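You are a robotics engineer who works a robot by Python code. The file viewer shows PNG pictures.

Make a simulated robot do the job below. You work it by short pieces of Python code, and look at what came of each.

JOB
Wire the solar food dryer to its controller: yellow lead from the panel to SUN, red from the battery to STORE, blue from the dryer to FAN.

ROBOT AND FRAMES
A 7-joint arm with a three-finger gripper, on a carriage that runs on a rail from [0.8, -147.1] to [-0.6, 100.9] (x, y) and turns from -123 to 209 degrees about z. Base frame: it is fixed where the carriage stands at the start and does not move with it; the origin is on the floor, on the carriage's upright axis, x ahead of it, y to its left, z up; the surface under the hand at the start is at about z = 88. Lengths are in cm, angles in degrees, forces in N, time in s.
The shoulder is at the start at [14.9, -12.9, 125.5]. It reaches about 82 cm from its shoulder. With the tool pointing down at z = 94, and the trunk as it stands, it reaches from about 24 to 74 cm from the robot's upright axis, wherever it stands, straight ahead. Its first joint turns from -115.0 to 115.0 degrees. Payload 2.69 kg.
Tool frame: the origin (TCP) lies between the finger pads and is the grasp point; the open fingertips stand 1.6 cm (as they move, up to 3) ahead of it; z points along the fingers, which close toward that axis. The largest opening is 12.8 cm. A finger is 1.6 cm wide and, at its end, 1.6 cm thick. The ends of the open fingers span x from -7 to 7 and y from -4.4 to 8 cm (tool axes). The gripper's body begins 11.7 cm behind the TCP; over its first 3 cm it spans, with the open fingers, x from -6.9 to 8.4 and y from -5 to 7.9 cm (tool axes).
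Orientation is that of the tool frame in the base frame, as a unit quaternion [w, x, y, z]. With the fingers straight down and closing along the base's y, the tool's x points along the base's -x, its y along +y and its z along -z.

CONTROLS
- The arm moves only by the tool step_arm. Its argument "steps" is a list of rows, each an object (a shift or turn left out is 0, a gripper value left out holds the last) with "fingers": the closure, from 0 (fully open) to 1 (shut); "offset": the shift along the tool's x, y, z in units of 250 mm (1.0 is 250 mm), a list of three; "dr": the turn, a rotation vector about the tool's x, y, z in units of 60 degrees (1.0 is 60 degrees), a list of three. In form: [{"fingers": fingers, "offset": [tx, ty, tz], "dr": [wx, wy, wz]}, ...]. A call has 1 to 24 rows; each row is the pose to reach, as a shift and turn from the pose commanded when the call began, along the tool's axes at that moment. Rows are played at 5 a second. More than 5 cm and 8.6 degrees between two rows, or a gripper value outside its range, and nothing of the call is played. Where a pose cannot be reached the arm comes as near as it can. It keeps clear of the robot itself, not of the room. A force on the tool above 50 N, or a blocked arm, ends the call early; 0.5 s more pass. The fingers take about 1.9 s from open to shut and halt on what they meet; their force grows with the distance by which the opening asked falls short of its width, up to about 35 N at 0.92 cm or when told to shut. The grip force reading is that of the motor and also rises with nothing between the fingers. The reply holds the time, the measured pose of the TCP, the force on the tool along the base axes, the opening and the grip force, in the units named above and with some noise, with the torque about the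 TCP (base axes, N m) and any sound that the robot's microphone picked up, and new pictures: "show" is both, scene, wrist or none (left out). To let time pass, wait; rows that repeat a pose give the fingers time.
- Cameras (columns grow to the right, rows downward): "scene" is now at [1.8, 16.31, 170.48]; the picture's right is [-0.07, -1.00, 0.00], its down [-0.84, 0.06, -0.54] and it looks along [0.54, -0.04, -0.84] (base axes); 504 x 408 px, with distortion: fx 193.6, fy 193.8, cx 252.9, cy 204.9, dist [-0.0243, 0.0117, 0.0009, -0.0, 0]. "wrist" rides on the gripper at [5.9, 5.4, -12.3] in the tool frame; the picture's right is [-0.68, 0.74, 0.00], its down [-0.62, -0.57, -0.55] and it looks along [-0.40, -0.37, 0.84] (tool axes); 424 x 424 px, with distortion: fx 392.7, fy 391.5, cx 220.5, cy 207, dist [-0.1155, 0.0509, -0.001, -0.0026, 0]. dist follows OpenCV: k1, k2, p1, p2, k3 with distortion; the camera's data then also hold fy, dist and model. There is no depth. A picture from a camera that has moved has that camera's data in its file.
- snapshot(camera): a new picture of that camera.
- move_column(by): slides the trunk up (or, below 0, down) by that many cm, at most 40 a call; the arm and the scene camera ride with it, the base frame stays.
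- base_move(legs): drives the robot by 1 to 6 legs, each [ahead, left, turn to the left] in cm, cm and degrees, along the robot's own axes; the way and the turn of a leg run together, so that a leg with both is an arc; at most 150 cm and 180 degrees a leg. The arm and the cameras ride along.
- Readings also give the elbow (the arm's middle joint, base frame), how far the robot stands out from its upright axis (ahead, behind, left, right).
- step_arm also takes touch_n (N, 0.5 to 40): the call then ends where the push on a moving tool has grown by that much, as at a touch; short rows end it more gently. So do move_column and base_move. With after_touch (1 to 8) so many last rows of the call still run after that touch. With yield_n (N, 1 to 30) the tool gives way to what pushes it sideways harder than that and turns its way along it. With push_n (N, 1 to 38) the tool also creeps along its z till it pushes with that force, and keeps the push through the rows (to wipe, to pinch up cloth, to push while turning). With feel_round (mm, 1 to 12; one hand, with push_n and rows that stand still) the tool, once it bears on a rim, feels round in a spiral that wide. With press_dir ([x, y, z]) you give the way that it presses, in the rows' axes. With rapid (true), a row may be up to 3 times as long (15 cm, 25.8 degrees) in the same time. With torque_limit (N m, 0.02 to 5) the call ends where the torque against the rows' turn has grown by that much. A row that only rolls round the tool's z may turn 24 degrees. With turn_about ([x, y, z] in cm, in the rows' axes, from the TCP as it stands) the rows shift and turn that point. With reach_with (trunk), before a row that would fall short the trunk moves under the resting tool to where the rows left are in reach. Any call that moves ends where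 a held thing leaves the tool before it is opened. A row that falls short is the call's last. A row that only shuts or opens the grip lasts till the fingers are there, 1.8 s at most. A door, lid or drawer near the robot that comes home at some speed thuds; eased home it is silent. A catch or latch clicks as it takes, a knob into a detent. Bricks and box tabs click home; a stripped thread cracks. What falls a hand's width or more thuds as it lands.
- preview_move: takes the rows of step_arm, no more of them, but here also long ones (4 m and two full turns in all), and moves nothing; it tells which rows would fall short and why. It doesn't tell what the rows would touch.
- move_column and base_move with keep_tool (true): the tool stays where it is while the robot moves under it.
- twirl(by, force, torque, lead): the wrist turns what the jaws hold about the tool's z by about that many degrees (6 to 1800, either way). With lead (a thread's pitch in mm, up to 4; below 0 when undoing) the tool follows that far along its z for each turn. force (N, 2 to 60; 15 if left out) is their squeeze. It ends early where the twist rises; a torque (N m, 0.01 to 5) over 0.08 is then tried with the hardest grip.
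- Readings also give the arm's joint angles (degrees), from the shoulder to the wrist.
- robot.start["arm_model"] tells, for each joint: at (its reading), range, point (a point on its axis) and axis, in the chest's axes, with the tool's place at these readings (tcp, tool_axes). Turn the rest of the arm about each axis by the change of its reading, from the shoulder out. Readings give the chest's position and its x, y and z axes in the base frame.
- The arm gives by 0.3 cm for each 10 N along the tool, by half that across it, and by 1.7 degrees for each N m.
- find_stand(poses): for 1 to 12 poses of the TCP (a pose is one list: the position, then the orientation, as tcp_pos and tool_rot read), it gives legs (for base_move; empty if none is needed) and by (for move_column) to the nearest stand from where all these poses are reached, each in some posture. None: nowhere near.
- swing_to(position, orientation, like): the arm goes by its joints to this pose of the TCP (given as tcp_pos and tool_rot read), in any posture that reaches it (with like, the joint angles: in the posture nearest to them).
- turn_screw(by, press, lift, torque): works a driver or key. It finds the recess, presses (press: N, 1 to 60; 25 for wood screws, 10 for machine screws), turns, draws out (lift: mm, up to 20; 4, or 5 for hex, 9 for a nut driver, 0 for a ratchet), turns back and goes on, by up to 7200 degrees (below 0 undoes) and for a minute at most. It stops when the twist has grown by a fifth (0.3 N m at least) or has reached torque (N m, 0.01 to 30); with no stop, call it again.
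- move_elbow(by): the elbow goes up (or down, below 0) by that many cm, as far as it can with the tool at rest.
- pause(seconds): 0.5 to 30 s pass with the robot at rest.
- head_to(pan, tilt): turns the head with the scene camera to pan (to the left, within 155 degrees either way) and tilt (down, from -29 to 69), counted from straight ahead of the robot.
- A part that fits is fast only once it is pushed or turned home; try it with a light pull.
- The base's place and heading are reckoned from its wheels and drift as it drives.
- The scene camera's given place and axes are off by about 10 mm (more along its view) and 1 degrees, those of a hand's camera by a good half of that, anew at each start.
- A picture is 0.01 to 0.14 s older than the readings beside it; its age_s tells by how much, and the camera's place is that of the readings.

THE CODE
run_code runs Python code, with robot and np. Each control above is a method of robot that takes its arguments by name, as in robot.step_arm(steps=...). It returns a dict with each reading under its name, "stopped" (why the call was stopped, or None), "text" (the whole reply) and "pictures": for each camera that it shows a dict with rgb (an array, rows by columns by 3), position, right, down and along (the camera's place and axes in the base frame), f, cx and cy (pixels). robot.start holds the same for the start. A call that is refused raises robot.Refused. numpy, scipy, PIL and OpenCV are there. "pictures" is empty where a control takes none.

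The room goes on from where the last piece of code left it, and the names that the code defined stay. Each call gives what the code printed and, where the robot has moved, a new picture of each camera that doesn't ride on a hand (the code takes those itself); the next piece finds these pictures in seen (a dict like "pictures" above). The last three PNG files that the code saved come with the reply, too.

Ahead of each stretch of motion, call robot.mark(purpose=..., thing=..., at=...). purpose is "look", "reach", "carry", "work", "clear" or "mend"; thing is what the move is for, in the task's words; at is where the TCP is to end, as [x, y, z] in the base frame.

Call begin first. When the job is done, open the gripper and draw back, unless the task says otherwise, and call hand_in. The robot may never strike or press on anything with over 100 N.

Request:
begin()

```text
The code runs in /workdir/runs/start0.
time: 0.0
tcp_pos: [39.85, -14.72, 136.63]
tool_rot: [0.001, 0.0, 1.0, 0.0]
wrist_force: [0.7, 0.1, -0.3]
ft_torque: [0.0, 0.02, -0.03]
gripper_width: 12.82
grasp_force: 0.0
joint angles: [55.5, -51.4, -1.3, 79.4, -45.4, 127.5, -49.4]
elbow: [18.01, -12.97, 156.56]
trunk travel left (down, up): [-89.2, 9.8]
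robot x, y, heading: [0.06, 0.04, 0.1]
stands out: [47.8, 21.8, 122.0, 168.2]
chest position: [0.03, -0.11, 127.53]
chest axes: [[1.0, 0.0, 0.0], [0.0, 1.0, 0.0], [0.0, 0.0, 1.0]]
head pan, tilt: [-4.2, 57.0]
at 0 s; pictures: scene
```

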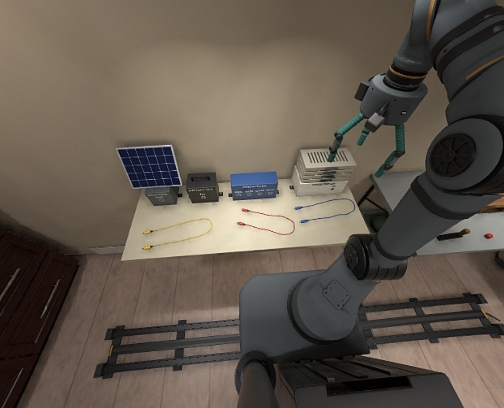

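```python
import cv2, json
from PIL import Image
print(robot.start.keys())
print(robot.start['arm_model'])
print(robot.start['text'])
s=robot.snapshot(camera='scene')
p=s['pictures']['scene']
print({k:v for k,v in p.items() if k!='rgb'})
def save(p,name,box=None,sc=3):
    im=Image.fromarray(p['rgb'] if isinstance(p,dict) else p)
    if box: im=im.crop(box)
    im=im.resize((int(im.width*sc),int(im.height*sc)),Image.BICUBIC)
    im.save(name)
save(p,'a.png',(105,130,385,270),5)
w=robot.snapshot(camera='wrist')['pictures']['wrist']
print({k:v for k,v in w.items() if k!='rgb'})
save(w,'b.png',None,2)
```

```text
dict_keys(['stopped', 'text', 'time', 'tcp_pos', 'tool_rot', 'wrist_force', 'ft_torque', 'gripper_width', 'grasp_force', 'joint angles', 'elbow', 'trunk travel left (down, up)', 'robot x, y, heading', 'stands out', 'chest position', 'chest axes', 'head pan, tilt', 'pictures', 'arm_model'])
{'at': [55.47, -51.44, -1.32, 79.36, -45.37, 127.51, -49.41], 'range': [[-112.0, 112.0], [-135.0, 135.0], [-18.0, 155.0], [2.0, 147.0], [-164.0, 164.0], [-164.0, 164.0], [-172.0, 172.0]], 'point': [[6.0, 0.0, -10.0], [14.9, -12.93, -2.0], [14.9, -12.93, 0.0], [17.74, -13.13, 28.79], [24.29, -13.6, 33.78], [39.76, -14.69, 37.06], [39.77, -14.68, 30.06]], 'axis': [[0.0, 0.0, -1.0], [0.0, 0.0, -1.0], [0.0703, 0.9975, 0.0], [0.0703, 0.9975, 0.0], [0.9759, -0.0688, 0.2073], [0.6583, 0.5635, -0.4992], [0.0009, 0.0008, -1.0]], 'slides': [False, False, False, False, False, False, False], 'tcp': [39.79, -14.67, 9.06], 'tool_axes': [[-1.0, 0.0005, -0.0009], [0.0005, 1.0, 0.0008], [0.0009, 0.0008, -1.0]]}
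time: 0.0
tcp_pos: [39.85, -14.72, 136.63]
tool_rot: [0.001, 0.0, 1.0, 0.0]
wrist_force: [0.7, 0.1, -0.3]
ft_torque: [0.0, 0.02, -0.03]
gripper_width: 12.82
grasp_force: 0.0
joint angles: [55.5, -51.4, -1.3, 79.4, -45.4, 127.5, -49.4]
elbow: [18.01, -12.97, 156.56]
trunk travel left (down, up): [-89.2, 9.8]
robot x, y, heading: [0.06, 0.04, 0.1]
stands out: [47.8, 21.8, 122.0, 168.2]
chest position: [0.03, -0.11, 127.53]
chest axes: [[1.0, 0.0, 0.0], [0.0, 1.0, 0.0], [0.0, 0.0, 1.0]]
head pan, tilt: [-4.2, 57.0]
{'position': array([  1.8 ,  16.31, 170.48]), 'right': array([-0.0725, -0.9974,  0.    ]), 'down': array([-0.8365,  0.0608, -0.5445]), 'along': array([ 0.5431, -0.0395, -0.8388]), 'f': 193.6, 'cx': 252.9, 'cy': 204.9, 'fy': 193.8, 'dist': array([-0.0243,  0.0117,  0.0009, -0.    ,  0.    ]), 'model': 'radial', 'age_s': 0.047}
{'position': array([ 33.74,  -9.29, 148.78]), 'right': array([0.677 , 0.736 , 0.0009]), 'down': array([ 0.6149, -0.5661,  0.549 ]), 'along': array([ 0.4046, -0.3711, -0.8358]), 'f': 392.7, 'cx': 220.5, 'cy': 207.0, 'fy': 391.5, 'dist': array([-0.1155,  0.0509, -0.001 , -0.0026,  0.    ]), 'model': 'radial', 'age_s': 0.045}
at 0 s; pictures: a.png, b.png
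```

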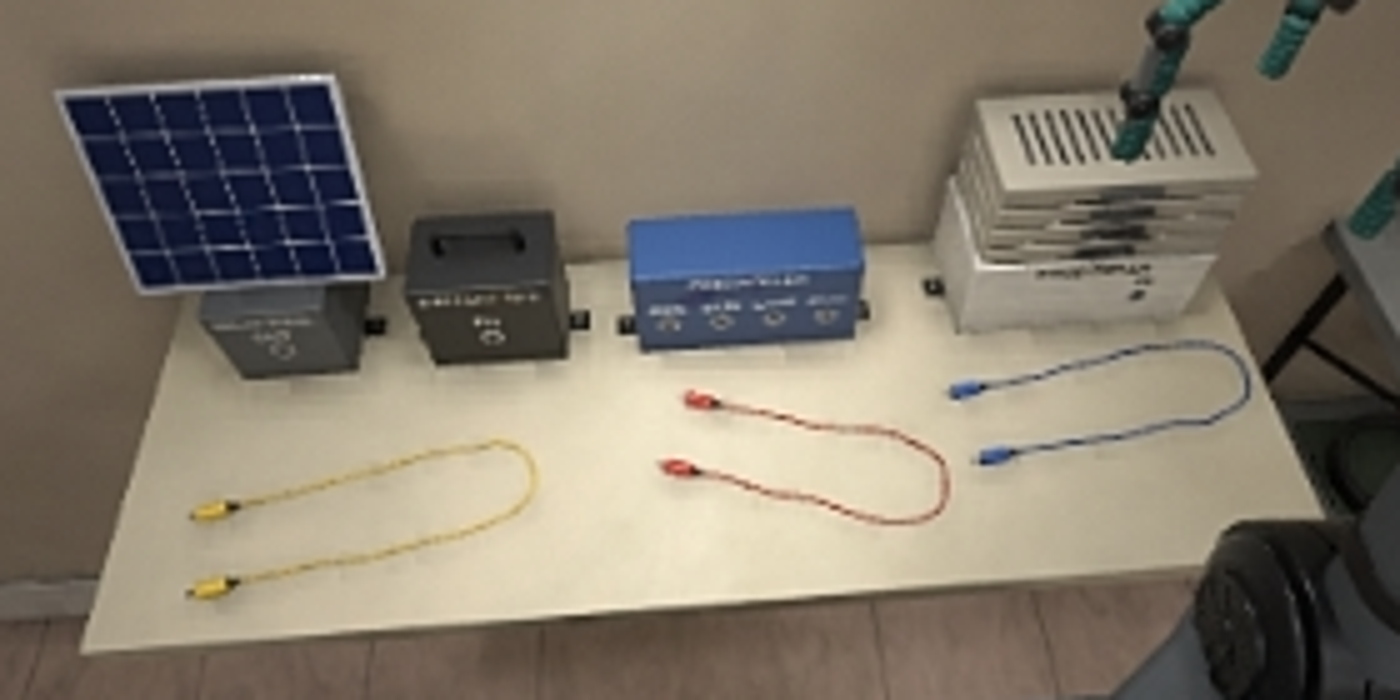

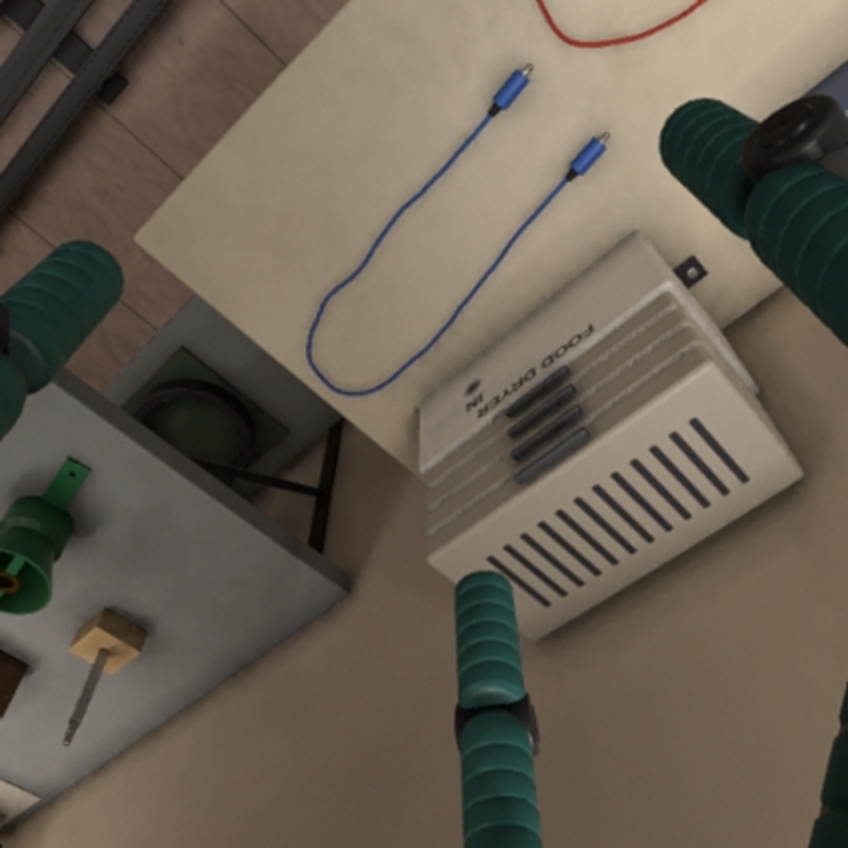

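```python
from scipy.spatial.transform import Rotation as Rot
def Kd(p): return np.array([[p['f'],0,p['cx']],[0,p['fy'],p['cy']],[0,0,1.]]), np.array(p['dist'],float)
def Rc(p): return np.array([p['right'],p['down'],p['along']]).T
def ray(p,u,v):
    K,d=Kd(p)
    n=cv2.undistortPointsIter(np.array([[[u,v]]],float),K,d,None,None,(cv2.TERM_CRITERIA_COUNT|cv2.TERM_CRITERIA_EPS,50,1e-9))[0,0]
    r=Rc(p)@np.array([n[0],n[1],1]); return r/np.linalg.norm(r)
def onz(p,u,v,z):
    r=ray(p,u,v); o=np.array(p['position']); return o+r*(z-o[2])/r[2]
def proj(p,X):
    K,d=Kd(p); X=np.atleast_2d(np.array(X,float))
    c=(X-np.array(p['position']))@Rc(p)
    return cv2.projectPoints(c,np.zeros(3),np.zeros(3),K,d)[0][:,0]
def tri(obs):
    A=np.zeros((3,3));b=np.zeros(3)
    for p,u,v in obs:
        r=ray(p,u,v);M=np.eye(3)-np.outer(r,r);A+=M;b+=M@np.array(p['position'])
    X=np.linalg.solve(A,b)
    return X,[np.round(proj(p,X)[0]-[u,v],1) for p,u,v in obs]
def avg(cam,n=6):
    ps=[robot.snapshot(camera=cam)['pictures'][cam] for i in range(n)]
    q=dict(ps[-1]); q['rgb']=np.clip(np.mean([x['rgb'].astype(float) for x in ps],0)+.5,0,255).astype(np.uint8)
    for k in ['position','right','down','along']: q[k]=np.mean([x[k] for x in ps],0)
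    return q
np.set_printoptions(precision=2,suppress=True,linewidth=150)
S0=avg('scene',10); W0=avg('wrist',6)
def S(x,y): return 105+(x+.5)/5-.5,130+(y+.5)/5-.5
for n,(x,y) in dict(tFL=(82,652),tFR=(1325,520),y1=(213,511),y2=(210,588),r1=(701,401),r2=(679,467),b1=(965,389),b2=(995,457),panL=(243,378),panR=(360,370),batL=(436,364),batR=(568,357),cL=(640,351),cR=(855,338),dL=(958,333),dR=(1185,316),back=(600,262)).items():
    print(n,onz(S0,*S(x,y),88))
for n,(x,y) in dict(b2=(511,90),b1=(588,156),tc=(136,238),dL=(640,232),dR=(418,408)).items():
    print(n,onz(W0,x/2,y/2,88))
print(tri([(S0,*S(965,389)),(W0,588/2,156/2)]))
print(tri([(S0,*S(995,457)),(W0,511/2,90/2)]))
print(tri([(S0,*S(1137,295)),(W0,473/2,388/2)]))
save(S0,'a.png',(220,160,290,210),16)
save(S0,'b.png',(135,160,225,215),13)
```

```text
tFL [31.09 71.35 88.  ]
tFR [ 35.39 -40.73  88.  ]
y1 [43.85 62.93 88.  ]
y2 [36.2  61.51 88.  ]
r1 [52.59 16.67 88.  ]
r2 [45.34 19.15 88.  ]
b1 [52.08 -9.95 88.  ]
b2 [ 44.21 -11.31  88.  ]
panL [58.74 63.19 88.  ]
panR [58.84 51.33 88.  ]
batL [59.01 43.6  88.  ]
batR [58.89 30.08 88.  ]
cL [59.1  22.66 88.  ]
cR [59.12  0.27 88.  ]
dL [ 58.98 -10.59  88.  ]
dR [ 59.45 -35.21  88.  ]
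back [71.32 26.88 88.  ]
b2 [ 45.53 -13.    88.  ]
b1 [ 53.28 -11.75  88.  ]
tc [ 33.49 -42.94  88.  ]
dL [ 61.07 -12.33  88.  ]
dR [ 61.24 -37.39  88.  ]
(array([ 55.18, -11.81,  82.62]), [array([0.3, 0.3]), array([1.3, 0.1])])
(array([ 46.65, -13.15,  82.97]), [array([0.4, 0.2]), array([ 1.3, -0. ])])
(array([ 65.04, -33.3 ,  84.35]), [array([0.6, 0.3]), array([ 2. , -0.2])])
at 0 s; pictures: a.png, b.png
```

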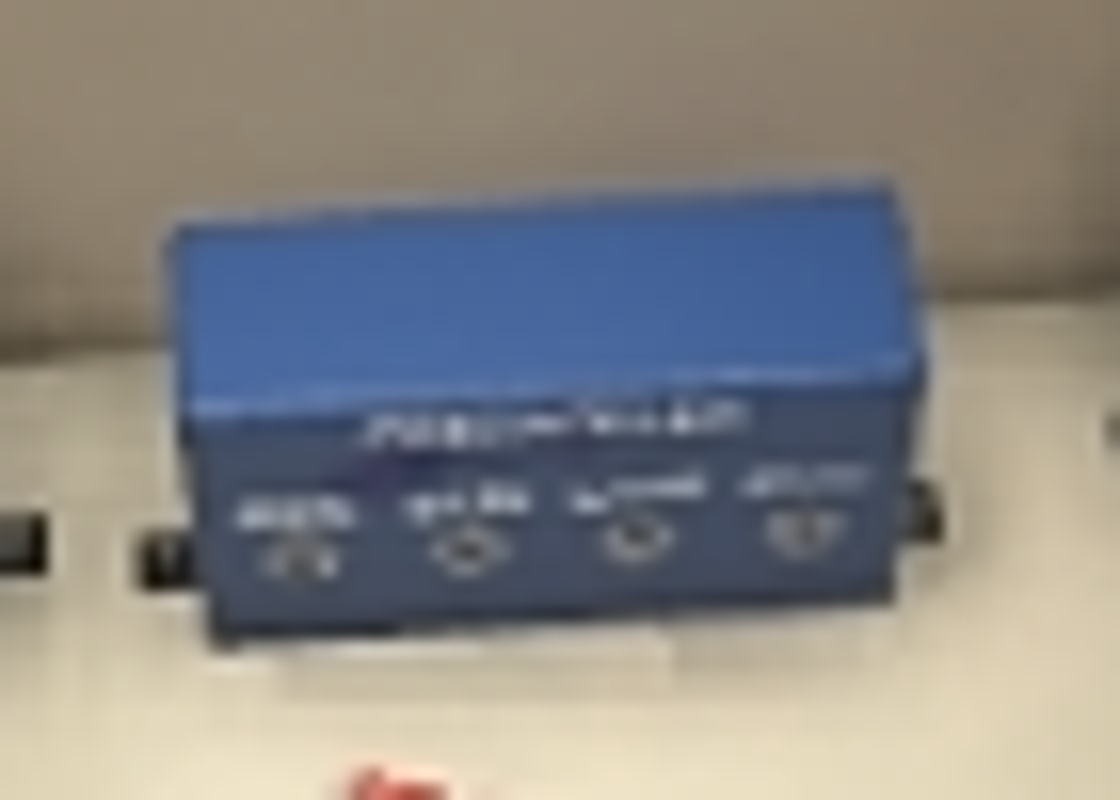

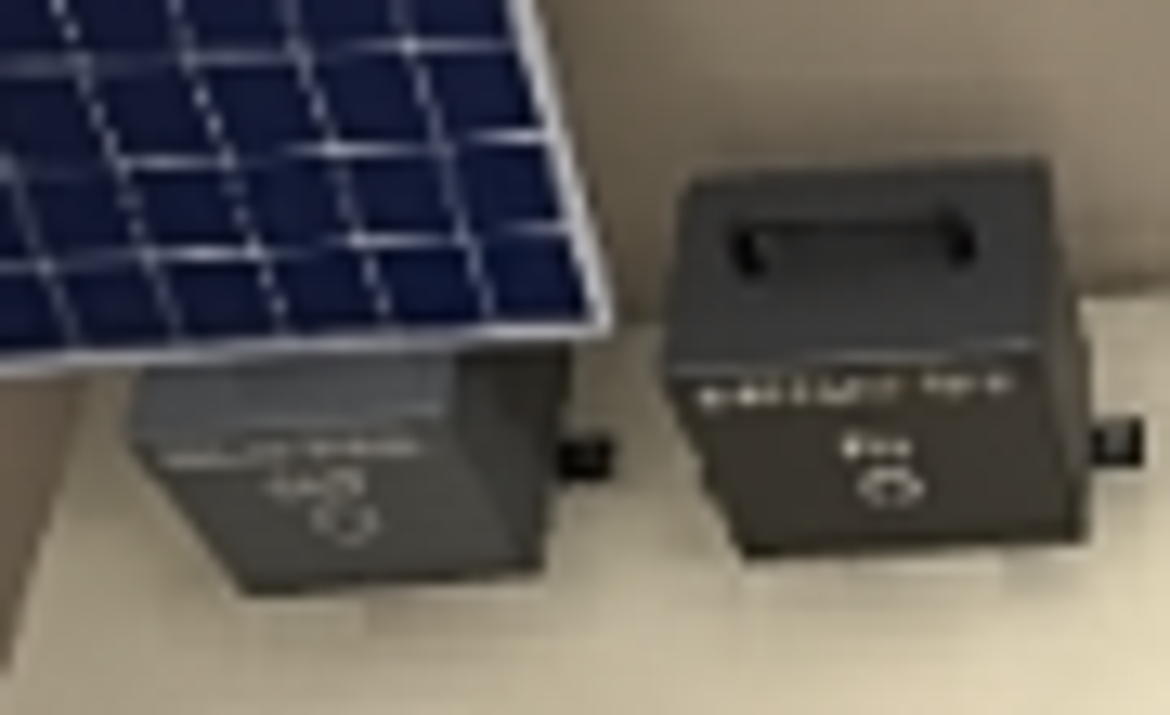

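```python
def Rq(q): return Rot.from_quat([q[1],q[2],q[3],q[0]]).as_matrix()
def qR(R):
    q=Rot.from_matrix(R).as_quat(); return [q[3],q[0],q[1],q[2]]
def ori(az,t):
    a=np.radians(az);t=np.radians(t);h=np.array([np.cos(a),np.sin(a),0]);Z=np.array([0,0,1.])
    z=np.sin(t)*h-np.cos(t)*Z;y=np.cos(t)*h+np.sin(t)*Z
    return np.array([np.cross(y,z),y,z]).T
picks=[(44,61,90),(36.5,60,90),(53,15,90),(46,17,90),(53,-12,90),(45,-13,90)]
ins=[(56,57,95),(56,19,95),(56,36,95),(56,3,95),(56,-30,95),(56,13,95)]
poses=[list(p)+qR(ori(90,45)) for p in picks]+[list(p)+qR(ori(0,45)) for p in ins]
print(robot.find_stand(poses=[[float(x) for x in p] for p in poses]))
for p in poses: print(np.round(p[:3]),robot.find_stand(poses=[[float(x) for x in p]])['text'])
save(S0,'a.png',(320,50,440,190),7)
```

```text
{'stopped': None, 'text': 'legs: None\nby: None', 'legs': None, 'by': None, 'pictures': {}}
[44 61 90] legs: [[-0.13, 22.97, 0.0]]
by: -10.0
[36. 60. 90.] legs: [[-0.09, 15.56, 0.0]]
by: -10.0
[53 15 90] legs: []
by: 0.0
[46 17 90] legs: []
by: 0.0
[ 53 -12  90] legs: []
by: -10.0
[ 45 -13  90] legs: []
by: 0.0
[56 57 95] legs: [[-0.21, 36.86, 0.0]]
by: 0.0
[56 19 95] legs: []
by: 0.0
[56 36 95] legs: [[-0.09, 15.0, 0.0]]
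by: 0.0
[56  3 95] legs: []
by: 0.0
[ 56 -30  95] legs: []
by: 0.0
[56 13 95] legs: []
by: 0.0
at 0 s; pictures: scene, a.png
```

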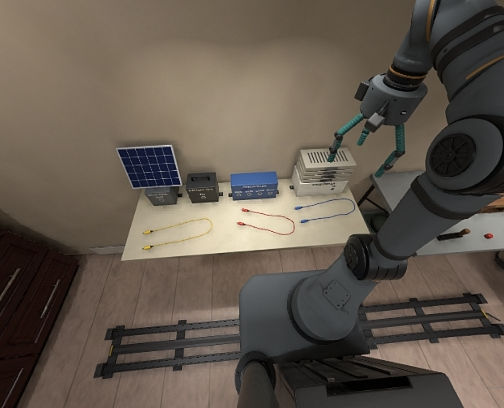

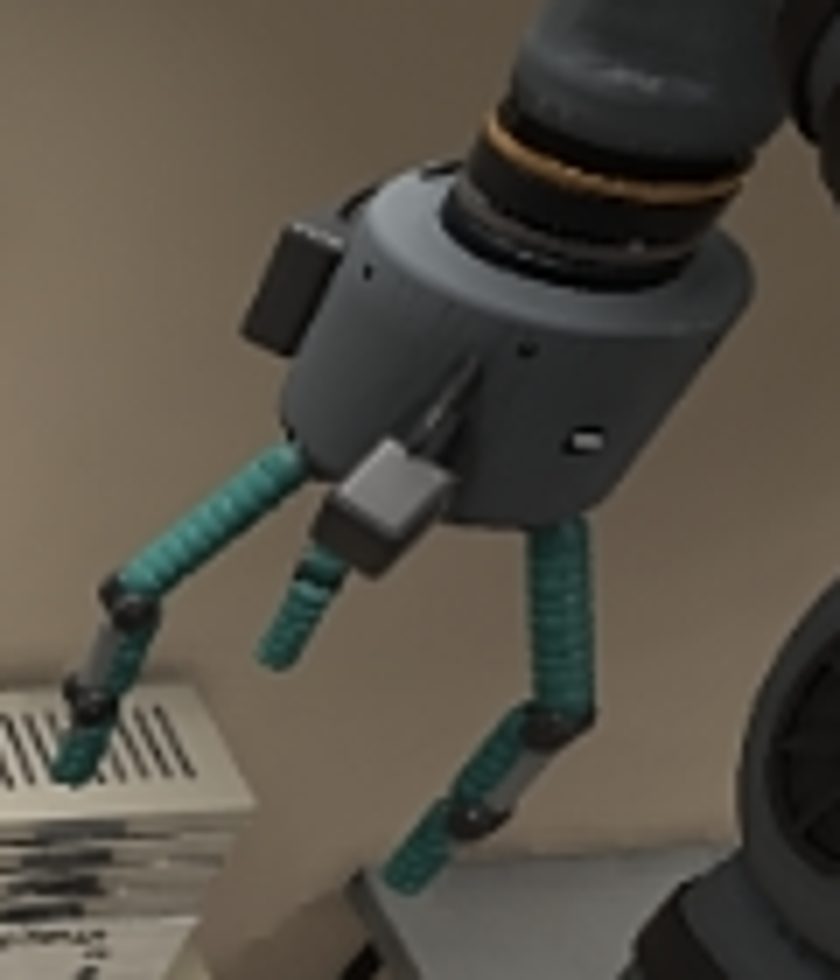

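```python
am=robot.start['arm_model']
AT=np.array(am['at']);PT=np.array(am['point']);AX=np.array(am['axis']);AX/=np.linalg.norm(AX,axis=1)[:,None];RG=np.array(am['range'])
T0=np.array(am['tcp']);R0=np.array(am['tool_axes']).T
def fk(q):
    R=np.eye(3);t=np.zeros(3);pts=[];axs=[]
    for i in range(7):
        pts.append(R@PT[i]+t);axs.append(R@AX[i])
        Ri=Rot.from_rotvec(AX[i]*np.radians(q[i]-AT[i])).as_matrix()
        t=t+R@(PT[i]-Ri@PT[i]);R=R@Ri
    return R@T0+t,R@R0,np.array(pts),np.array(axs)
def ik(q,P,R,it=30):
    q=np.array(q,float)
    for k in range(it):
        p,r,pts,axs=fk(q)
        e=np.r_[P-p,30*Rot.from_matrix(R@r.T).as_rotvec()]
        if np.linalg.norm(e)<1e-2:break
        J=np.array([np.r_[np.cross(axs[i],p-pts[i]),30*axs[i]] for i in range(7)]).T
        dq=J.T@np.linalg.solve(J@J.T+1.0*np.eye(6),e)
        q=np.clip(q+np.degrees(dq),RG[:,0],RG[:,1])
    return q,np.linalg.norm(e)
def interp(P0,Ra,P1,Rb,n):
    rv=Rot.from_matrix(Ra.T@Rb).as_rotvec()
    return [(P0+(P1-P0)*s,Ra@Rot.from_rotvec(rv*s).as_matrix()) for s in np.arange(1,n+1)/n]
def sim(q,chest,targets):
    for P,R in targets:
        p,r,_,_=fk(q);worst=0
        for a,b in interp(p,r,np.array(P,float)-chest,R,25):
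            q,e=ik(q,a,b);worst=max(worst,e)
        pts=fk(q)[2]+chest
        print(P,np.round(q),'err %.2f'%worst,'elbow',np.round(pts[3]),'wr',np.round(pts[5]))
    return q
for yb,dz in [(35,-10),(45,-10),(45,-20),(35,-20)]:
    print(yb,dz)
    sim(AT,np.array([0,yb,127.5+dz]),[((44,55,100),ori(90,60)),((44,61,88),ori(90,60)),((56,57,94),ori(0,60)),((36,60,88),ori(90,60)),((56,19,94),ori(0,60)),((53,15,88),ori(90,60)),((56,37,94),ori(0,60)),((46,17,88),ori(90,60)),((56,3,94),ori(0,60))])
```

```text
35 -10
(44, 55, 100) [ 56. -73.  43. 125.  81.  67. -94.] err 0.00 elbow [ 36.  28. 136.] wr [ 44.  31. 114.]
(44, 61, 88) [  52.  -78.   67.  112.   97.   70. -109.] err 0.01 elbow [ 41.  35. 125.] wr [ 44.  37. 102.]
(56, 57, 94) [ -70.   50.   55.  144.  164.   92. -111.] err 9.95 elbow [ 35.  58. 131.] wr [ 32.  57. 108.]
(36, 60, 88) [ -47.   76.   68.  135.   60.   60. -133.] err 0.17 elbow [ 41.  33. 125.] wr [ 36.  36. 102.]
(56, 19, 94) [ -27.   90.   54.  133.   99.   75. -118.] err 0.00 elbow [ 31.  20. 132.] wr [ 32.  19. 108.]
(53, 15, 88) [ 37.   9.  90.  39.  -5. 123. -99.] err 0.01 elbow [ 39.   5. 114.] wr [ 53.  -9. 102.]
(56, 37, 94) [ -55.   88.   55.  147.  123.   95. -131.] err 0.06 elbow [ 37.  34. 131.] wr [ 32.  37. 108.]
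(46, 17, 88) [  24.   30.   78.   70.   -3.  105. -105.] err 0.00 elbow [ 37.   5. 120.] wr [ 46.  -7. 102.]
(56, 3, 94) [ -8.  81.  58. 107.  80.  67. -91.] err 0.00 elbow [ 29.  12. 130.] wr [ 32.   3. 108.]
45 -10
(44, 55, 100) [ 64. -63.  43. 124.  62.  72. -95.] err 0.00 elbow [ 35.  31. 136.] wr [ 44.  31. 114.]
(44, 61, 88) [  60.  -70.   67.  115.   82.   71. -112.] err 0.01 elbow [ 41.  36. 125.] wr [ 44.  37. 102.]
(56, 57, 94) [ -17.  -18.   61.  147.  164.  124. -109.] err 15.22 elbow [ 43.  65. 128.] wr [ 37.  60. 106.]
(36, 60, 88) [  54.  -64.   69.  137.   90.   79. -140.] err 1.63 elbow [ 43.  37. 125.] wr [ 36.  36. 102.]
(56, 19, 94) [  68.  -37.   54.  140.  128.   87. -123.] err 0.00 elbow [ 34.  18. 131.] wr [ 32.  19. 108.]
(53, 15, 88) [ -11.   80.   83.   50.  -27.  132. -124.] err 8.60 elbow [ 32.  21. 118.] wr [ 39.   3. 104.]
(56, 37, 94) [-87. 131.  57. 110. 114.  60. -96.] err 0.01 elbow [ 26.  43. 130.] wr [ 32.  37. 108.]
(46, 17, 88) [  49.    4.   98.   20.  -26.  147. -115.] err 0.01 elbow [ 33.  11. 110.] wr [ 46.  -7. 102.]
(56, 3, 94) [-30. 106. 100.   2.  37.  86. -29.] err 0.01 elbow [ 26.  26. 109.] wr [ 32.   3. 108.]
45 -20
(44, 55, 100) [ 60. -59.  25. 124.  51.  77. -77.] err 0.00 elbow [ 29.  31. 132.] wr [ 44.  31. 114.]
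(44, 61, 88) [  57.  -67.   47.  126.   76.   69. -100.] err 0.01 elbow [ 37.  36. 125.] wr [ 44.  37. 102.]
(56, 57, 94) [ 112. -135.   47.  107.  164.   45. -130.] err 25.40 elbow [ 22.  40. 125.] wr [ 34.  45. 105.]
(36, 60, 88) [  92. -104.   48.  122.   77.   69.  -97.] err 0.00 elbow [ 28.  34. 124.] wr [ 36.  36. 102.]
(56, 19, 94) [109. -89.  38. 119. 140.  45. -89.] err 0.01 elbow [ 20.  23. 128.] wr [ 32.  19. 108.]
(53, 15, 88) [  77.  -35.   97.    2.  -42.  164. -120.] err 4.50 elbow [ 31.  11. 101.] wr [ 48.  -5. 101.]
(56, 37, 94) [ 112. -135.   99.    2.  -25.  100.   24.] err 68.87 elbow [26. 41. 99.] wr [47. 50. 98.]
(46, 17, 88) [  78.  -32.   84.   26.  -20.  150. -106.] err 41.48 elbow [ 30.   9. 107.] wr [ 46.  -7. 102.]
(56, 3, 94) [ 112. -135.  155.    2. -164. -164. -172.] err 92.98 elbow [ 8. 34. 80.] wr [20. 39. 60.]
35 -20
(44, 55, 100) [ 50. -66.  23. 127.  69.  66. -73.] err 0.00 elbow [ 30.  27. 133.] wr [ 44.  31. 114.]
(44, 61, 88) [ 48. -74.  47. 124.  93.  66. -98.] err 0.01 elbow [ 38.  34. 124.] wr [ 44.  37. 102.]
(56, 57, 94) [ 112. -135.   53.   98.  164.   45. -146.] err 34.30 elbow [ 23.  30. 122.] wr [ 36.  36. 104.]
(36, 60, 88) [  83. -113.   48.  118.   95.   63.  -93.] err 0.00 elbow [ 28.  31. 124.] wr [ 36.  36. 102.]
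(56, 19, 94) [ 111. -109.   36.  123.  164.   46. -100.] err 0.46 elbow [ 20.  20. 129.] wr [ 32.  19. 108.]
(53, 15, 88) [ 67. -31.  76.  45.   1. 125. -89.] err 0.00 elbow [ 35.   4. 111.] wr [ 53.  -9. 102.]
(56, 37, 94) [ 112. -135.   41.  116.  164.   47. -117.] err 20.84 elbow [ 20.  29. 127.] wr [ 31.  34. 107.]
(46, 17, 88) [ 82. -47.  65.  71.  10. 108. -90.] err 0.00 elbow [ 31.   4. 116.] wr [ 46.  -7. 102.]
(56, 3, 94) [104. -75.  39. 115. 126.  46. -82.] err 0.00 elbow [ 20.  10. 128.] wr [ 32.   3. 108.]
at 0 s; pictures: none, as the robot has not moved
```

```python
def ik_fix(q,P,R,it=60):
    q=np.array(q,float)
    for k in range(it):
        p,r,pts,axs=fk(q)
        e=np.r_[P-p,30*Rot.from_matrix(R@r.T).as_rotvec()]
        if np.linalg.norm(e)<2e-2:break
        J=np.array([np.r_[np.cross(axs[i],p-pts[i]),30*axs[i]] for i in range(1,7)]).T
        dq=J.T@np.linalg.solve(J@J.T+4.0*np.eye(6),e)
        dq*=min(1,0.4/np.abs(dq).max())
        q[1:]=q[1:]+np.degrees(dq)
    return q,np.linalg.norm(e)
def solve(j1,P,R):
    w=P-28*R[:,2]
    a=np.radians(-j1);sh=np.array([6,0])+15.7*np.array([np.cos(a),np.sin(a)])
    az=np.degrees(np.arctan2(w[1]-sh[1],w[0]-sh[0]))
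    j2=(-az-j1+180)%360-180
    q,e=ik_fix([j1,j2,55,110,80,70,-100],P,R,40)
    q[4:]=(q[4:]+180)%360-180
    m=np.min(np.minimum(q-RG[:,0],RG[:,1]-q))
    return q,(m if e<.1 else -99)
import time;t0=time.time()
for dz in (-15,-5):
  for name,P,R in [('ins',(56,0,94),ori(0,55)),('pick',(40,0,88),ori(90,55))]:
    for dy in (-40,-25,-10,5,20,30):
        out=[]
        for j1 in (-60,-20,20,55,85):
            q,m=solve(j1,np.array(P)+[0,dy,-127.5-dz],R)
            out.append('%4.0f(j4 %3.0f j5 %4.0f)'%(m,q[3],q[4]))
        print(dz,name,dy,*out)
print(time.time()-t0)
```

```text
-15 ins -40  -99(j4  24 j5   38)   40(j4  68 j5   51)   40(j4 107 j5   74)   28(j4 119 j5   96)   27(j4 111 j5  107)
-15 ins -25   11(j4  85 j5   69)   28(j4 119 j5   83)    3(j4 144 j5  105)   -1(j4 148 j5  129)   13(j4 134 j5  143)
-15 ins -10   22(j4 125 j5  105)   -6(j4 153 j5  113)  -21(j4 168 j5  133)   -9(j4 156 j5  165)  -14(j4 136 j5  178)
-15 ins 5   -2(j4 149 j5  138)  -23(j4 170 j5  145)  -14(j4 161 j5 -170)    9(j4 138 j5 -150)   11(j4 118 j5 -142)
-15 ins 20  -13(j4 151 j5  177)   -7(j4 154 j5 -155)   16(j4 131 j5 -125)   19(j4 105 j5 -111)   -4(j4  82 j5 -101)
-15 ins 30    8(j4 139 j5 -154)   14(j4 133 j5 -127)   32(j4 105 j5 -104)    5(j4  71 j5  -91)  -11(j4  22 j5  -76)
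-15 pick -40  -99(j4  24 j5  -11)  -99(j4  30 j5  -20)  -99(j4  16 j5  -69)  -99(j4  16 j5  -56)  -99(j4  23 j5  -21)
-15 pick -25  -99(j4  31 j5  -18)  -99(j4  19 j5  -70)   47(j4  66 j5  -19)   57(j4  83 j5   -2)   27(j4  70 j5    3)
-15 pick -10  -99(j4  16 j5  -54)   52(j4  83 j5  -10)   33(j4 114 j5   10)   29(j4 118 j5   28)   27(j4 104 j5   31)
-15 pick 5   25(j4  90 j5    5)   24(j4 123 j5   19)    6(j4 141 j5   50)   12(j4 135 j5   66)   27(j4 116 j5   61)
-15 pick 20   26(j4 121 j5   36)    1(j4 146 j5   65)   -2(j4 149 j5   91)   15(j4 132 j5   96)   27(j4 110 j5   85)
-15 pick 30   16(j4 131 j5   61)   -3(j4 150 j5   90)    6(j4 141 j5  109)   29(j4 118 j5  108)   15(j4  95 j5   92)
-5 ins -40  -99(j4  23 j5   44)   40(j4  60 j5   57)   46(j4 101 j5   83)   34(j4 113 j5  104)   27(j4 105 j5  115)
-5 ins -25   11(j4  79 j5   77)   35(j4 112 j5   92)   10(j4 137 j5  109)    7(j4 140 j5  126)   20(j4 127 j5  141)
-5 ins -10   24(j4 119 j5  112)    3(j4 144 j5  113)  -10(j4 157 j5  118)   -0(j4 147 j5  155)   -6(j4 129 j5  170)
-5 ins 5    6(j4 141 j5  133)  -11(j4 158 j5  127)  -15(j4 151 j5  179)    3(j4 131 j5 -161)   10(j4 112 j5 -154)
-5 ins 20   -3(j4 143 j5  167)   -2(j4 145 j5 -166)   22(j4 125 j5 -137)   19(j4  98 j5 -122)   -4(j4  75 j5 -111)
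-5 ins 30   -1(j4 132 j5 -165)   21(j4 126 j5 -139)   44(j4  99 j5 -113)   13(j4  63 j5  -96)  -99(j4  16 j5  -79)
-5 pick -40  -99(j4  22 j5  -11)  -99(j4  27 j5  -17)  -99(j4  33 j5  -22)  -99(j4  29 j5  -19)  -99(j4  31 j5   -9)
-5 pick -25  -99(j4  28 j5  -14)  -99(j4  22 j5  -28)   48(j4  50 j5  -18)   57(j4  70 j5    0)   27(j4  55 j5    4)
-5 pick -10  -99(j4  26 j5  -19)   52(j4  70 j5   -7)   45(j4 102 j5   15)   40(j4 107 j5   34)   27(j4  92 j5   36)
-5 pick 5   25(j4  78 j5    8)   36(j4 111 j5   25)   19(j4 128 j5   60)   24(j4 123 j5   73)   27(j4 105 j5   67)
-5 pick 20   37(j4 110 j5   42)   15(j4 132 j5   73)   12(j4 135 j5   94)   27(j4 120 j5   99)   27(j4  98 j5   90)
-5 pick 30   28(j4 119 j5   68)   12(j4 135 j5   93)   19(j4 128 j5  109)   40(j4 107 j5  111)   15(j4  83 j5   97)
1.9230525493621826
at 0 s; pictures: none, as the robot has not moved
```

```python
robot.mark(purpose='reach',thing='yellow lead',at=[39.6,33.3,126.6])
r=robot.base_move(legs=[[-0.2,48,0]]);print(r['text'])
S1=avg('scene',6);W1=avg('wrist',4)
r=robot.move_column(by=-10);print(r['text'])
S2=avg('scene',8);W2=avg('wrist',6)
save(W2,'a.png',None,2.5)
save(S2,'b.png',(170,130,470,290),4.5)
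```

```text
time: 3.5
tcp_pos: [39.26, 33.06, 136.57]
tool_rot: [0.002, 0.005, 1.0, 0.001]
wrist_force: [-0.6, -0.3, 0.2]
ft_torque: [0.02, -0.02, -0.02]
gripper_width: 12.82
grasp_force: 0.1
joint angles: [55.5, -51.4, -1.3, 79.4, -45.4, 127.5, -49.4]
elbow: [17.19, 34.71, 156.51]
trunk travel left (down, up): [-89.2, 9.8]
robot x, y, heading: [-0.5, 48.22, -0.7]
stands out: [47.8, 21.9, 73.9, 216.4]
chest position: [-0.37, 48.25, 127.64]
chest axes: [[1.0, -0.0094, -0.0002], [0.0094, 1.0, 0.0004], [0.0002, -0.0004, 1.0]]
head pan, tilt: [-4.2, 57.0]
time: 5.2
tcp_pos: [39.37, 33.11, 126.63]
tool_rot: [0.002, 0.005, 1.0, 0.0]
wrist_force: [0.4, 0.3, 0.3]
ft_torque: [-0.03, -0.01, 0.02]
gripper_width: 12.82
grasp_force: 0.1
joint angles: [55.6, -51.6, -1.3, 79.2, -45.5, 127.7, -49.4]
elbow: [17.42, 34.82, 146.36]
trunk travel left (down, up): [-79.2, 19.8]
robot x, y, heading: [-0.5, 48.23, -0.7]
stands out: [47.8, 21.9, 73.9, 216.4]
chest position: [-0.36, 48.09, 117.52]
chest axes: [[1.0, -0.0094, 0.0001], [0.0094, 1.0, 0.0], [-0.0001, 0.0, 1.0]]
head pan, tilt: [-4.2, 57.0]
at 5 s; pictures: scene, a.png, b.png
```

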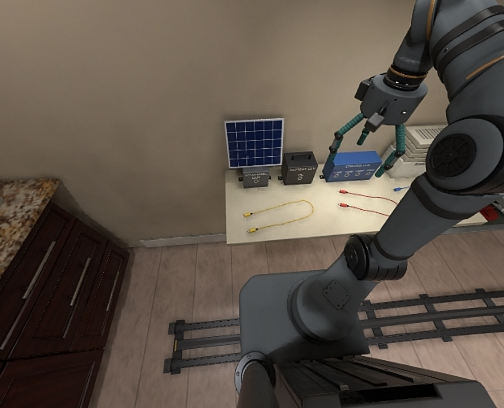

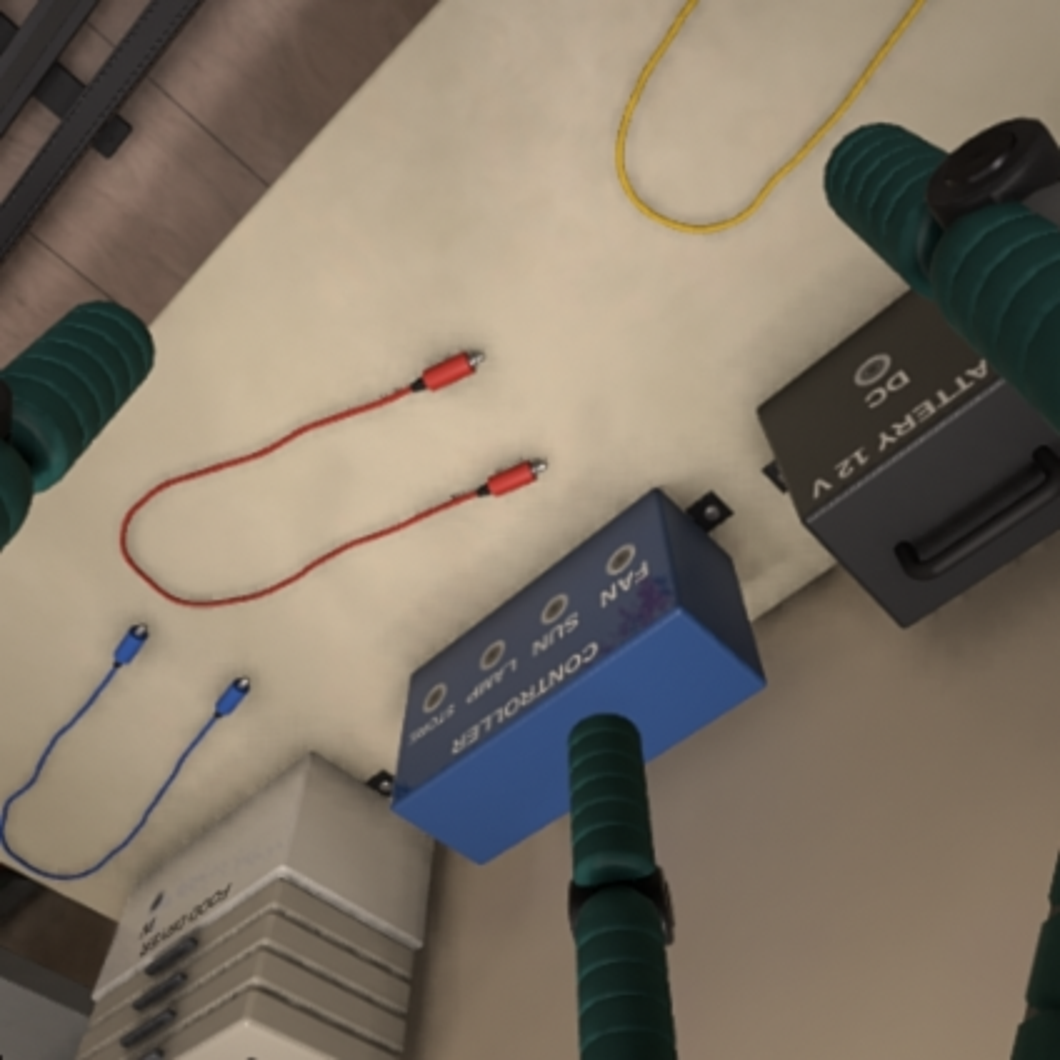

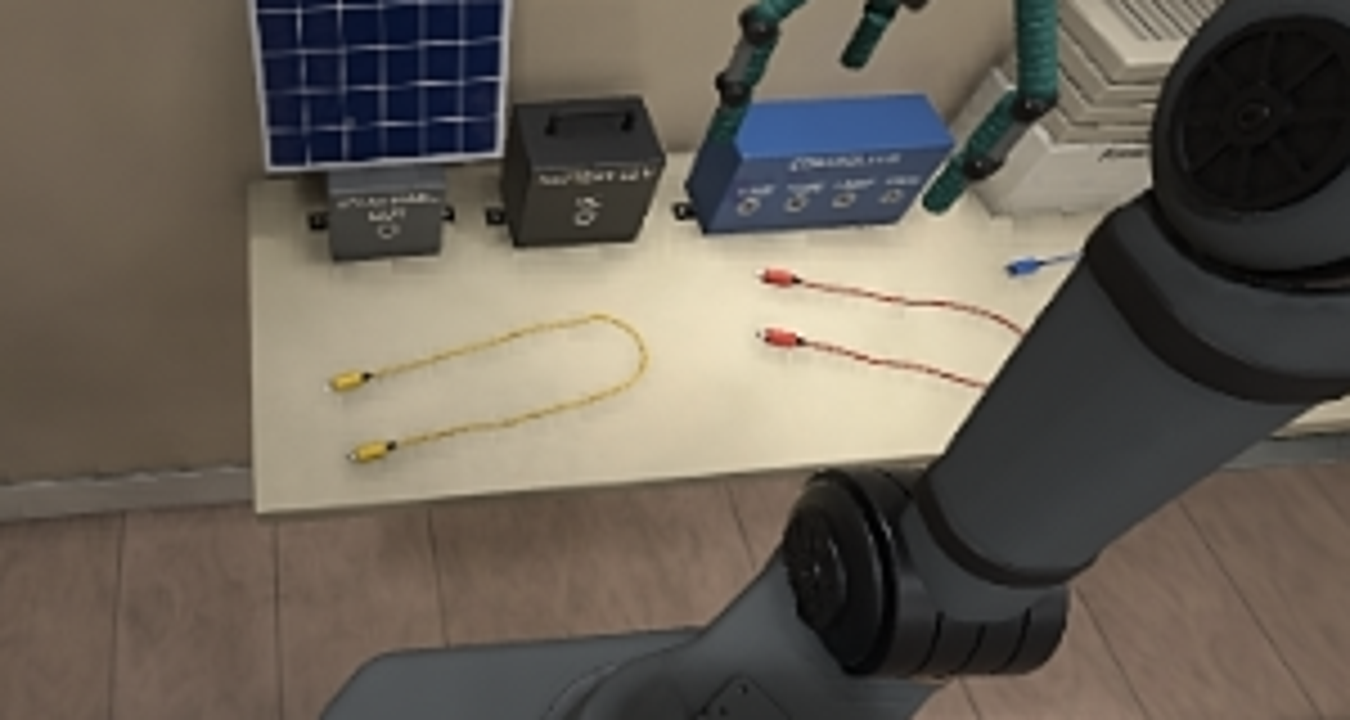

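```python
def S2p(x,y): return 170+(x+.5)/4.5-.5,130+(y+.5)/4.5-.5
def Wp(x,y,sc=2.5): return (x+.5)/sc-.5,(y+.5)/sc-.5
print('scene only')
for n,a,b in [('y1',(213,511),(347,381)),('y2',(210,588),(371,452)),('r1',(701,401),(779,277)),('r2',(679,467),(781,338)),('tFL',(82,652),(257,514)),('pan',(282,349),(389,230)),('bat',(492,337),(586,216)),('FAN',(669,325),(749,206)),('SUN',(721,322),(797,203)),('LAMP',(774,318),(845,200)),('STORE',(826,316),(892,196)),('panelFL',(138,294),(266,171)),('panelFR',(385,277),(503,158))]:
    print(n,tri([(S0,*S(*a)),(S2,*S2p(*b))]))
print('wrist only')
print(tri([(W0,*Wp(588,156,2)),(W2,*Wp(232,698))]))
print(tri([(W0,*Wp(511,90,2)),(W2,*Wp(131,646))]))
print(tri([(W0,*Wp(473,388,2)),(W2,*Wp(157,901))]))
print(tri([(W0,*Wp(691,271,2)),(W2,*Wp(384,784))]))
print(tri([(W0,*Wp(640,232,2)),(W2,*Wp(312,752))]))
def tiles(items,name,r=20,sc=10,cols=3):
    # items: (picture,(u,v),[marks])
    from PIL import ImageDraw
    n=len(items);rows=(n+cols-1)//cols;w=(2*r+1)*sc
    out=Image.new('RGB',(w*min(n,cols),w*rows))
    for i,it in enumerate(items):
        p,(u,v)=it[0],it[1];u=int(round(u));v=int(round(v))
        im=Image.fromarray(p['rgb']).crop((u-r,v-r,u+r+1,v+r+1)).resize((w,w),Image.BICUBIC)
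        d=ImageDraw.Draw(im);st=5 if r<=25 else 10
        for k in range(-r,r+1):
            c=(k+r+.5)*sc
            if (u+k)%st==0: d.line([(c,0),(c,8)],fill=(0,255,255));d.text((c-8,10),str(u+k),fill=(0,255,255))
            if (v+k)%st==0: d.line([(0,c),(8,c)],fill=(0,255,255));d.text((10,c-5),str(v+k),fill=(0,255,255))
        for m in (it[2] if len(it)>2 else []):
            x=(m[0]-u+r+.5)*sc;y=(m[1]-v+r+.5)*sc
            d.ellipse([x-1.5,y-1.5,x+1.5,y+1.5],fill=(0,255,0))
        out.paste(im,((i%cols)*w,(i//cols)*w))
    out.save(name)
tiles([(W2,Wp(450,371)),(W2,Wp(512,478)),(W2,Wp(554,608)),(W2,Wp(872,369))],'a.png',r=20,sc=14,cols=2)
```

```text
scene only
y1 (array([44.56, 63.65, 86.77]), [array([-0. , -0.2]), array([0. , 0.2])])
y2 (array([36.57, 61.94, 87.25]), [array([-0. , -0.1]), array([0. , 0.1])])
r1 (array([53.9 , 16.7 , 86.15]), [array([-0. , -0.3]), array([0. , 0.3])])
r2 (array([46.28, 19.21, 86.34]), [array([-0. , -0.1]), array([0. , 0.1])])
tFL (array([31.82, 72.63, 86.12]), [array([ 0. , -0.1]), array([0. , 0.1])])
pan (array([59.81, 58.22, 91.08]), [array([0., 0.]), array([-0., -0.])])
bat (array([60.09, 37.37, 90.82]), [array([-0. , -0.2]), array([0. , 0.2])])
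FAN (array([60.48, 19.48, 90.46]), [array([-0. , -0.1]), array([0. , 0.1])])
SUN (array([60.49, 14.16, 90.44]), [array([-0. , -0.1]), array([0. , 0.1])])
LAMP (array([60.66,  8.69, 90.31]), [array([-0. , -0.1]), array([0. , 0.1])])
STORE (array([60.72,  3.32, 90.25]), [array([-0.1, -0.3]), array([0. , 0.3])])
panelFL (array([63.03, 70.21, 97.26]), [array([-0.1, -0.2]), array([0.1, 0.2])])
panelFR (array([63.16, 46.51, 97.2 ]), [array([0. , 0.1]), array([-0. , -0.1])])
wrist only
(array([ 53.42, -11.75,  87.79]), [array([0.5, 0.6]), array([-0.5, -0.4])])
(array([ 45.62, -13.01,  87.8 ]), [array([0.4, 0.5]), array([-0.4, -0.3])])
(array([ 61.1 , -30.69,  92.08]), [array([0.3, 0.3]), array([-0.3, -0.2])])
(array([ 67.3 , -11.1 ,  87.18]), [array([0.5, 0.5]), array([-0.4, -0.4])])
(array([ 61.31, -12.38,  87.28]), [array([-0.1, -0.1]), array([0.1, 0.1])])
at 5 s; pictures: a.png
```

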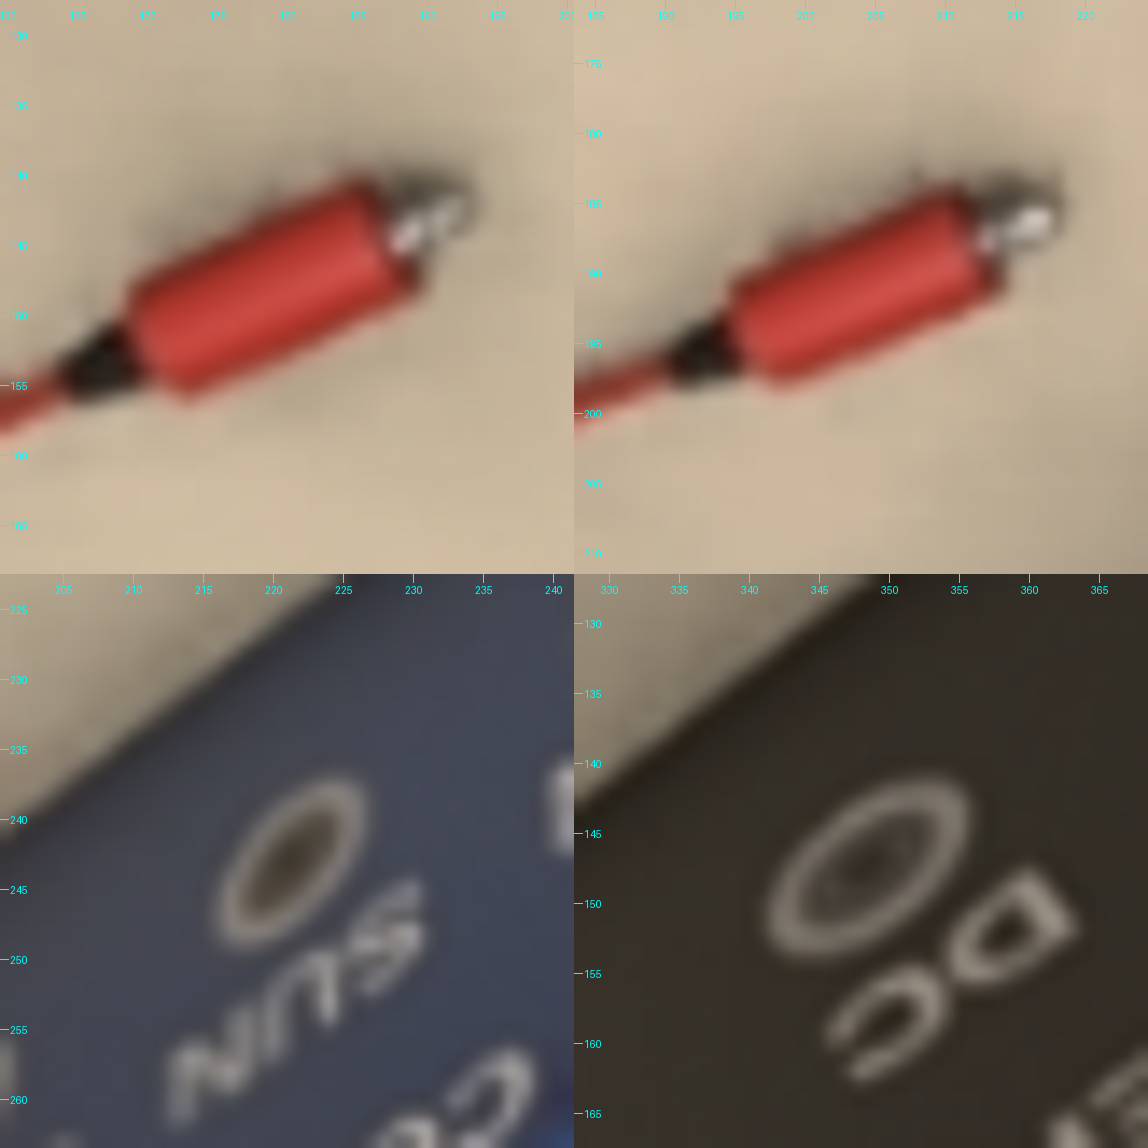

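```python
def state(n=4):
    rs=[robot.snapshot(camera='wrist') for i in range(n)]
    return rs
x=robot.snapshot(camera='wrist');print(x.keys())
print(onz(W2,*Wp(512,478),87.8),onz(W2,*Wp(450,371),87.8))
for n,a,b in [('y1',(367,377),(330,385)),('y1c',(440,358),(330,385)),('y2',(391,446),(351,457))]:
    A=onz(S2,*S2p(*a),86.9);B=onz(S2,*S2p(*b),86.9);print(n,A,B,np.degrees(np.arctan2(*(B-A)[1::-1])))
tiles([(S2,S2p(347,381)),(S2,S2p(371,452)),(S1,proj(S1,[44.56,63.65,86.77])[0]),(S0,S(213,511))],'a.png',r=12,sc=20,cols=2)
```

```text
dict_keys(['stopped', 'text', 'taken', 'pictures'])
[54.12 15.87 87.8 ] [46.62 18.28 87.8 ]
y1 [44.87 61.68 86.9 ] [44.27 65.34 86.9 ] 99.37756718533744
y1c [46.46 54.29 86.9 ] [44.27 65.34 86.9 ] 101.2038969521137
y2 [37.26 60.03 86.9 ] [36.44 63.82 86.9 ] 102.13529162203
at 5 s; pictures: a.png
```

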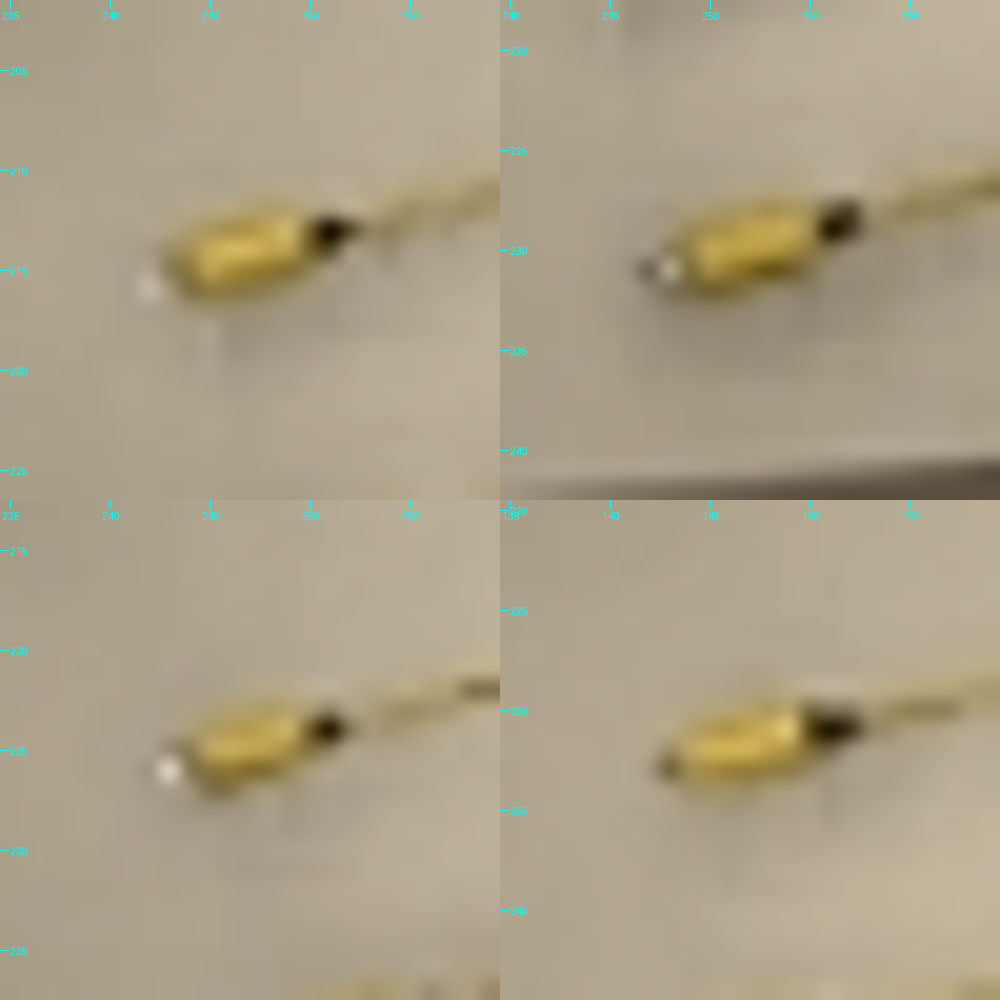

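```python
last=r
def cur(rr=None):
    rr=rr or last
    return np.array(rr['tcp_pos'],float),Rq(rr['tool_rot'])
FING=0.0
def mkrows(wps,P0,Ra,f0,vmax=4.5,wmax=8.0,nmin=2,ease=True,nmax=24):
    # wps: list of (P,R,f); smooth path through them
    from scipy.interpolate import PchipInterpolator
    Ps=[P0]+[np.array(w[0],float) for w in wps];Rs=[Ra]+[w[1] for w in wps];Fs=[f0]+[w[2] for w in wps]
    rv=[Rot.from_matrix(Ra.T@R).as_rotvec() for R in Rs]
    c=[0]
    for i in range(1,len(Ps)):
        c.append(c[-1]+max(np.linalg.norm(Ps[i]-Ps[i-1])/vmax,np.degrees(np.linalg.norm(Rot.from_matrix(Rs[i-1].T@Rs[i]).as_rotvec()))/wmax,abs(Fs[i]-Fs[i-1])/0.11,1e-3))
    c=np.array(c);Y=np.c_[np.array(Ps),np.array(rv),Fs]
    f=PchipInterpolator(c,Y)
    for n in range(max(nmin,int(np.ceil(c[-1]))),60):
        s=np.arange(0,n+1)/n
        if ease: s=0.6*s+0.4*(3*s**2-2*s**3)
        y=f(s*c[-1])
        dp=np.linalg.norm(np.diff(y[:,:3],axis=0),axis=1).max()
        rr=Rot.from_rotvec(y[:,3:6]);da=np.degrees((rr[:-1].inv()*rr[1:]).magnitude()).max()
        if dp<=min(4.95,vmax*1.1) and da<=min(8.5,wmax*1.06):break
    assert n<=nmax,n
    return [dict(fingers=float(np.clip(k[6],0,1)),offset=[float(v) for v in Ra.T@(k[:3]-P0)/25],dr=[float(v) for v in np.degrees(k[3:6])/60]) for k in y[1:]]
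def brief(r):
    print({k:r.get(k) for k in ['stopped','time','tcp_pos','tool_rot','wrist_force','ft_torque','gripper_width','grasp_force','joint angles','elbow']})
def go(wps,prev=False,vmax=4.5,wmax=8.0,nmin=2,ease=True,**kw):
    global last,FING
    P0,Ra=cur()
    rows=mkrows(wps,P0,Ra,FING,vmax,wmax,nmin,ease)
    if prev:
        print(len(rows),robot.preview_move(steps=rows)['text']);return
    last=robot.step_arm(steps=rows,**kw);FING=rows[-1]['fingers'];print(last['text']);return last
G=np.array([0,-0.86,2.1])
TT=65
Ry=ori(100,TT);h=np.array([np.cos(np.radians(100)),np.sin(np.radians(100)),0])
pin=np.array([44.8,62.9,87.9])-0.7*h
P1=pin-2*h+[0,0,8]-Ry@G
print(P1,P1-28*Ry[:,2])
go([(P1,Ry,0.8)],prev=True)
q=sim(last['joint angles'],np.array(last['chest position']),[(P1,Ry),(pin-Ry@G,Ry),((56,14,93),ori(0,TT))])
```

```text
[45.54 58.72 97.57] [ 49.94  33.73 109.4 ]
10 every row is in reach
[45.54 58.72 97.57] [ 59. -57.  56. 106.  48.  82. -95.] err 0.00 elbow [ 40.  34. 131.] wr [ 50.  34. 109.]
[45.19 60.69 89.57] [  57.  -58.   70.  101.   55.   79. -103.] err 0.00 elbow [ 43.  36. 124.] wr [ 50.  36. 101.]
(56, 14, 93) [  83.  -44.   61.  121.  120.   79. -114.] err 0.00 elbow [ 29.  16. 128.] wr [ 31.  14. 105.]
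at 5 s; pictures: scene
```

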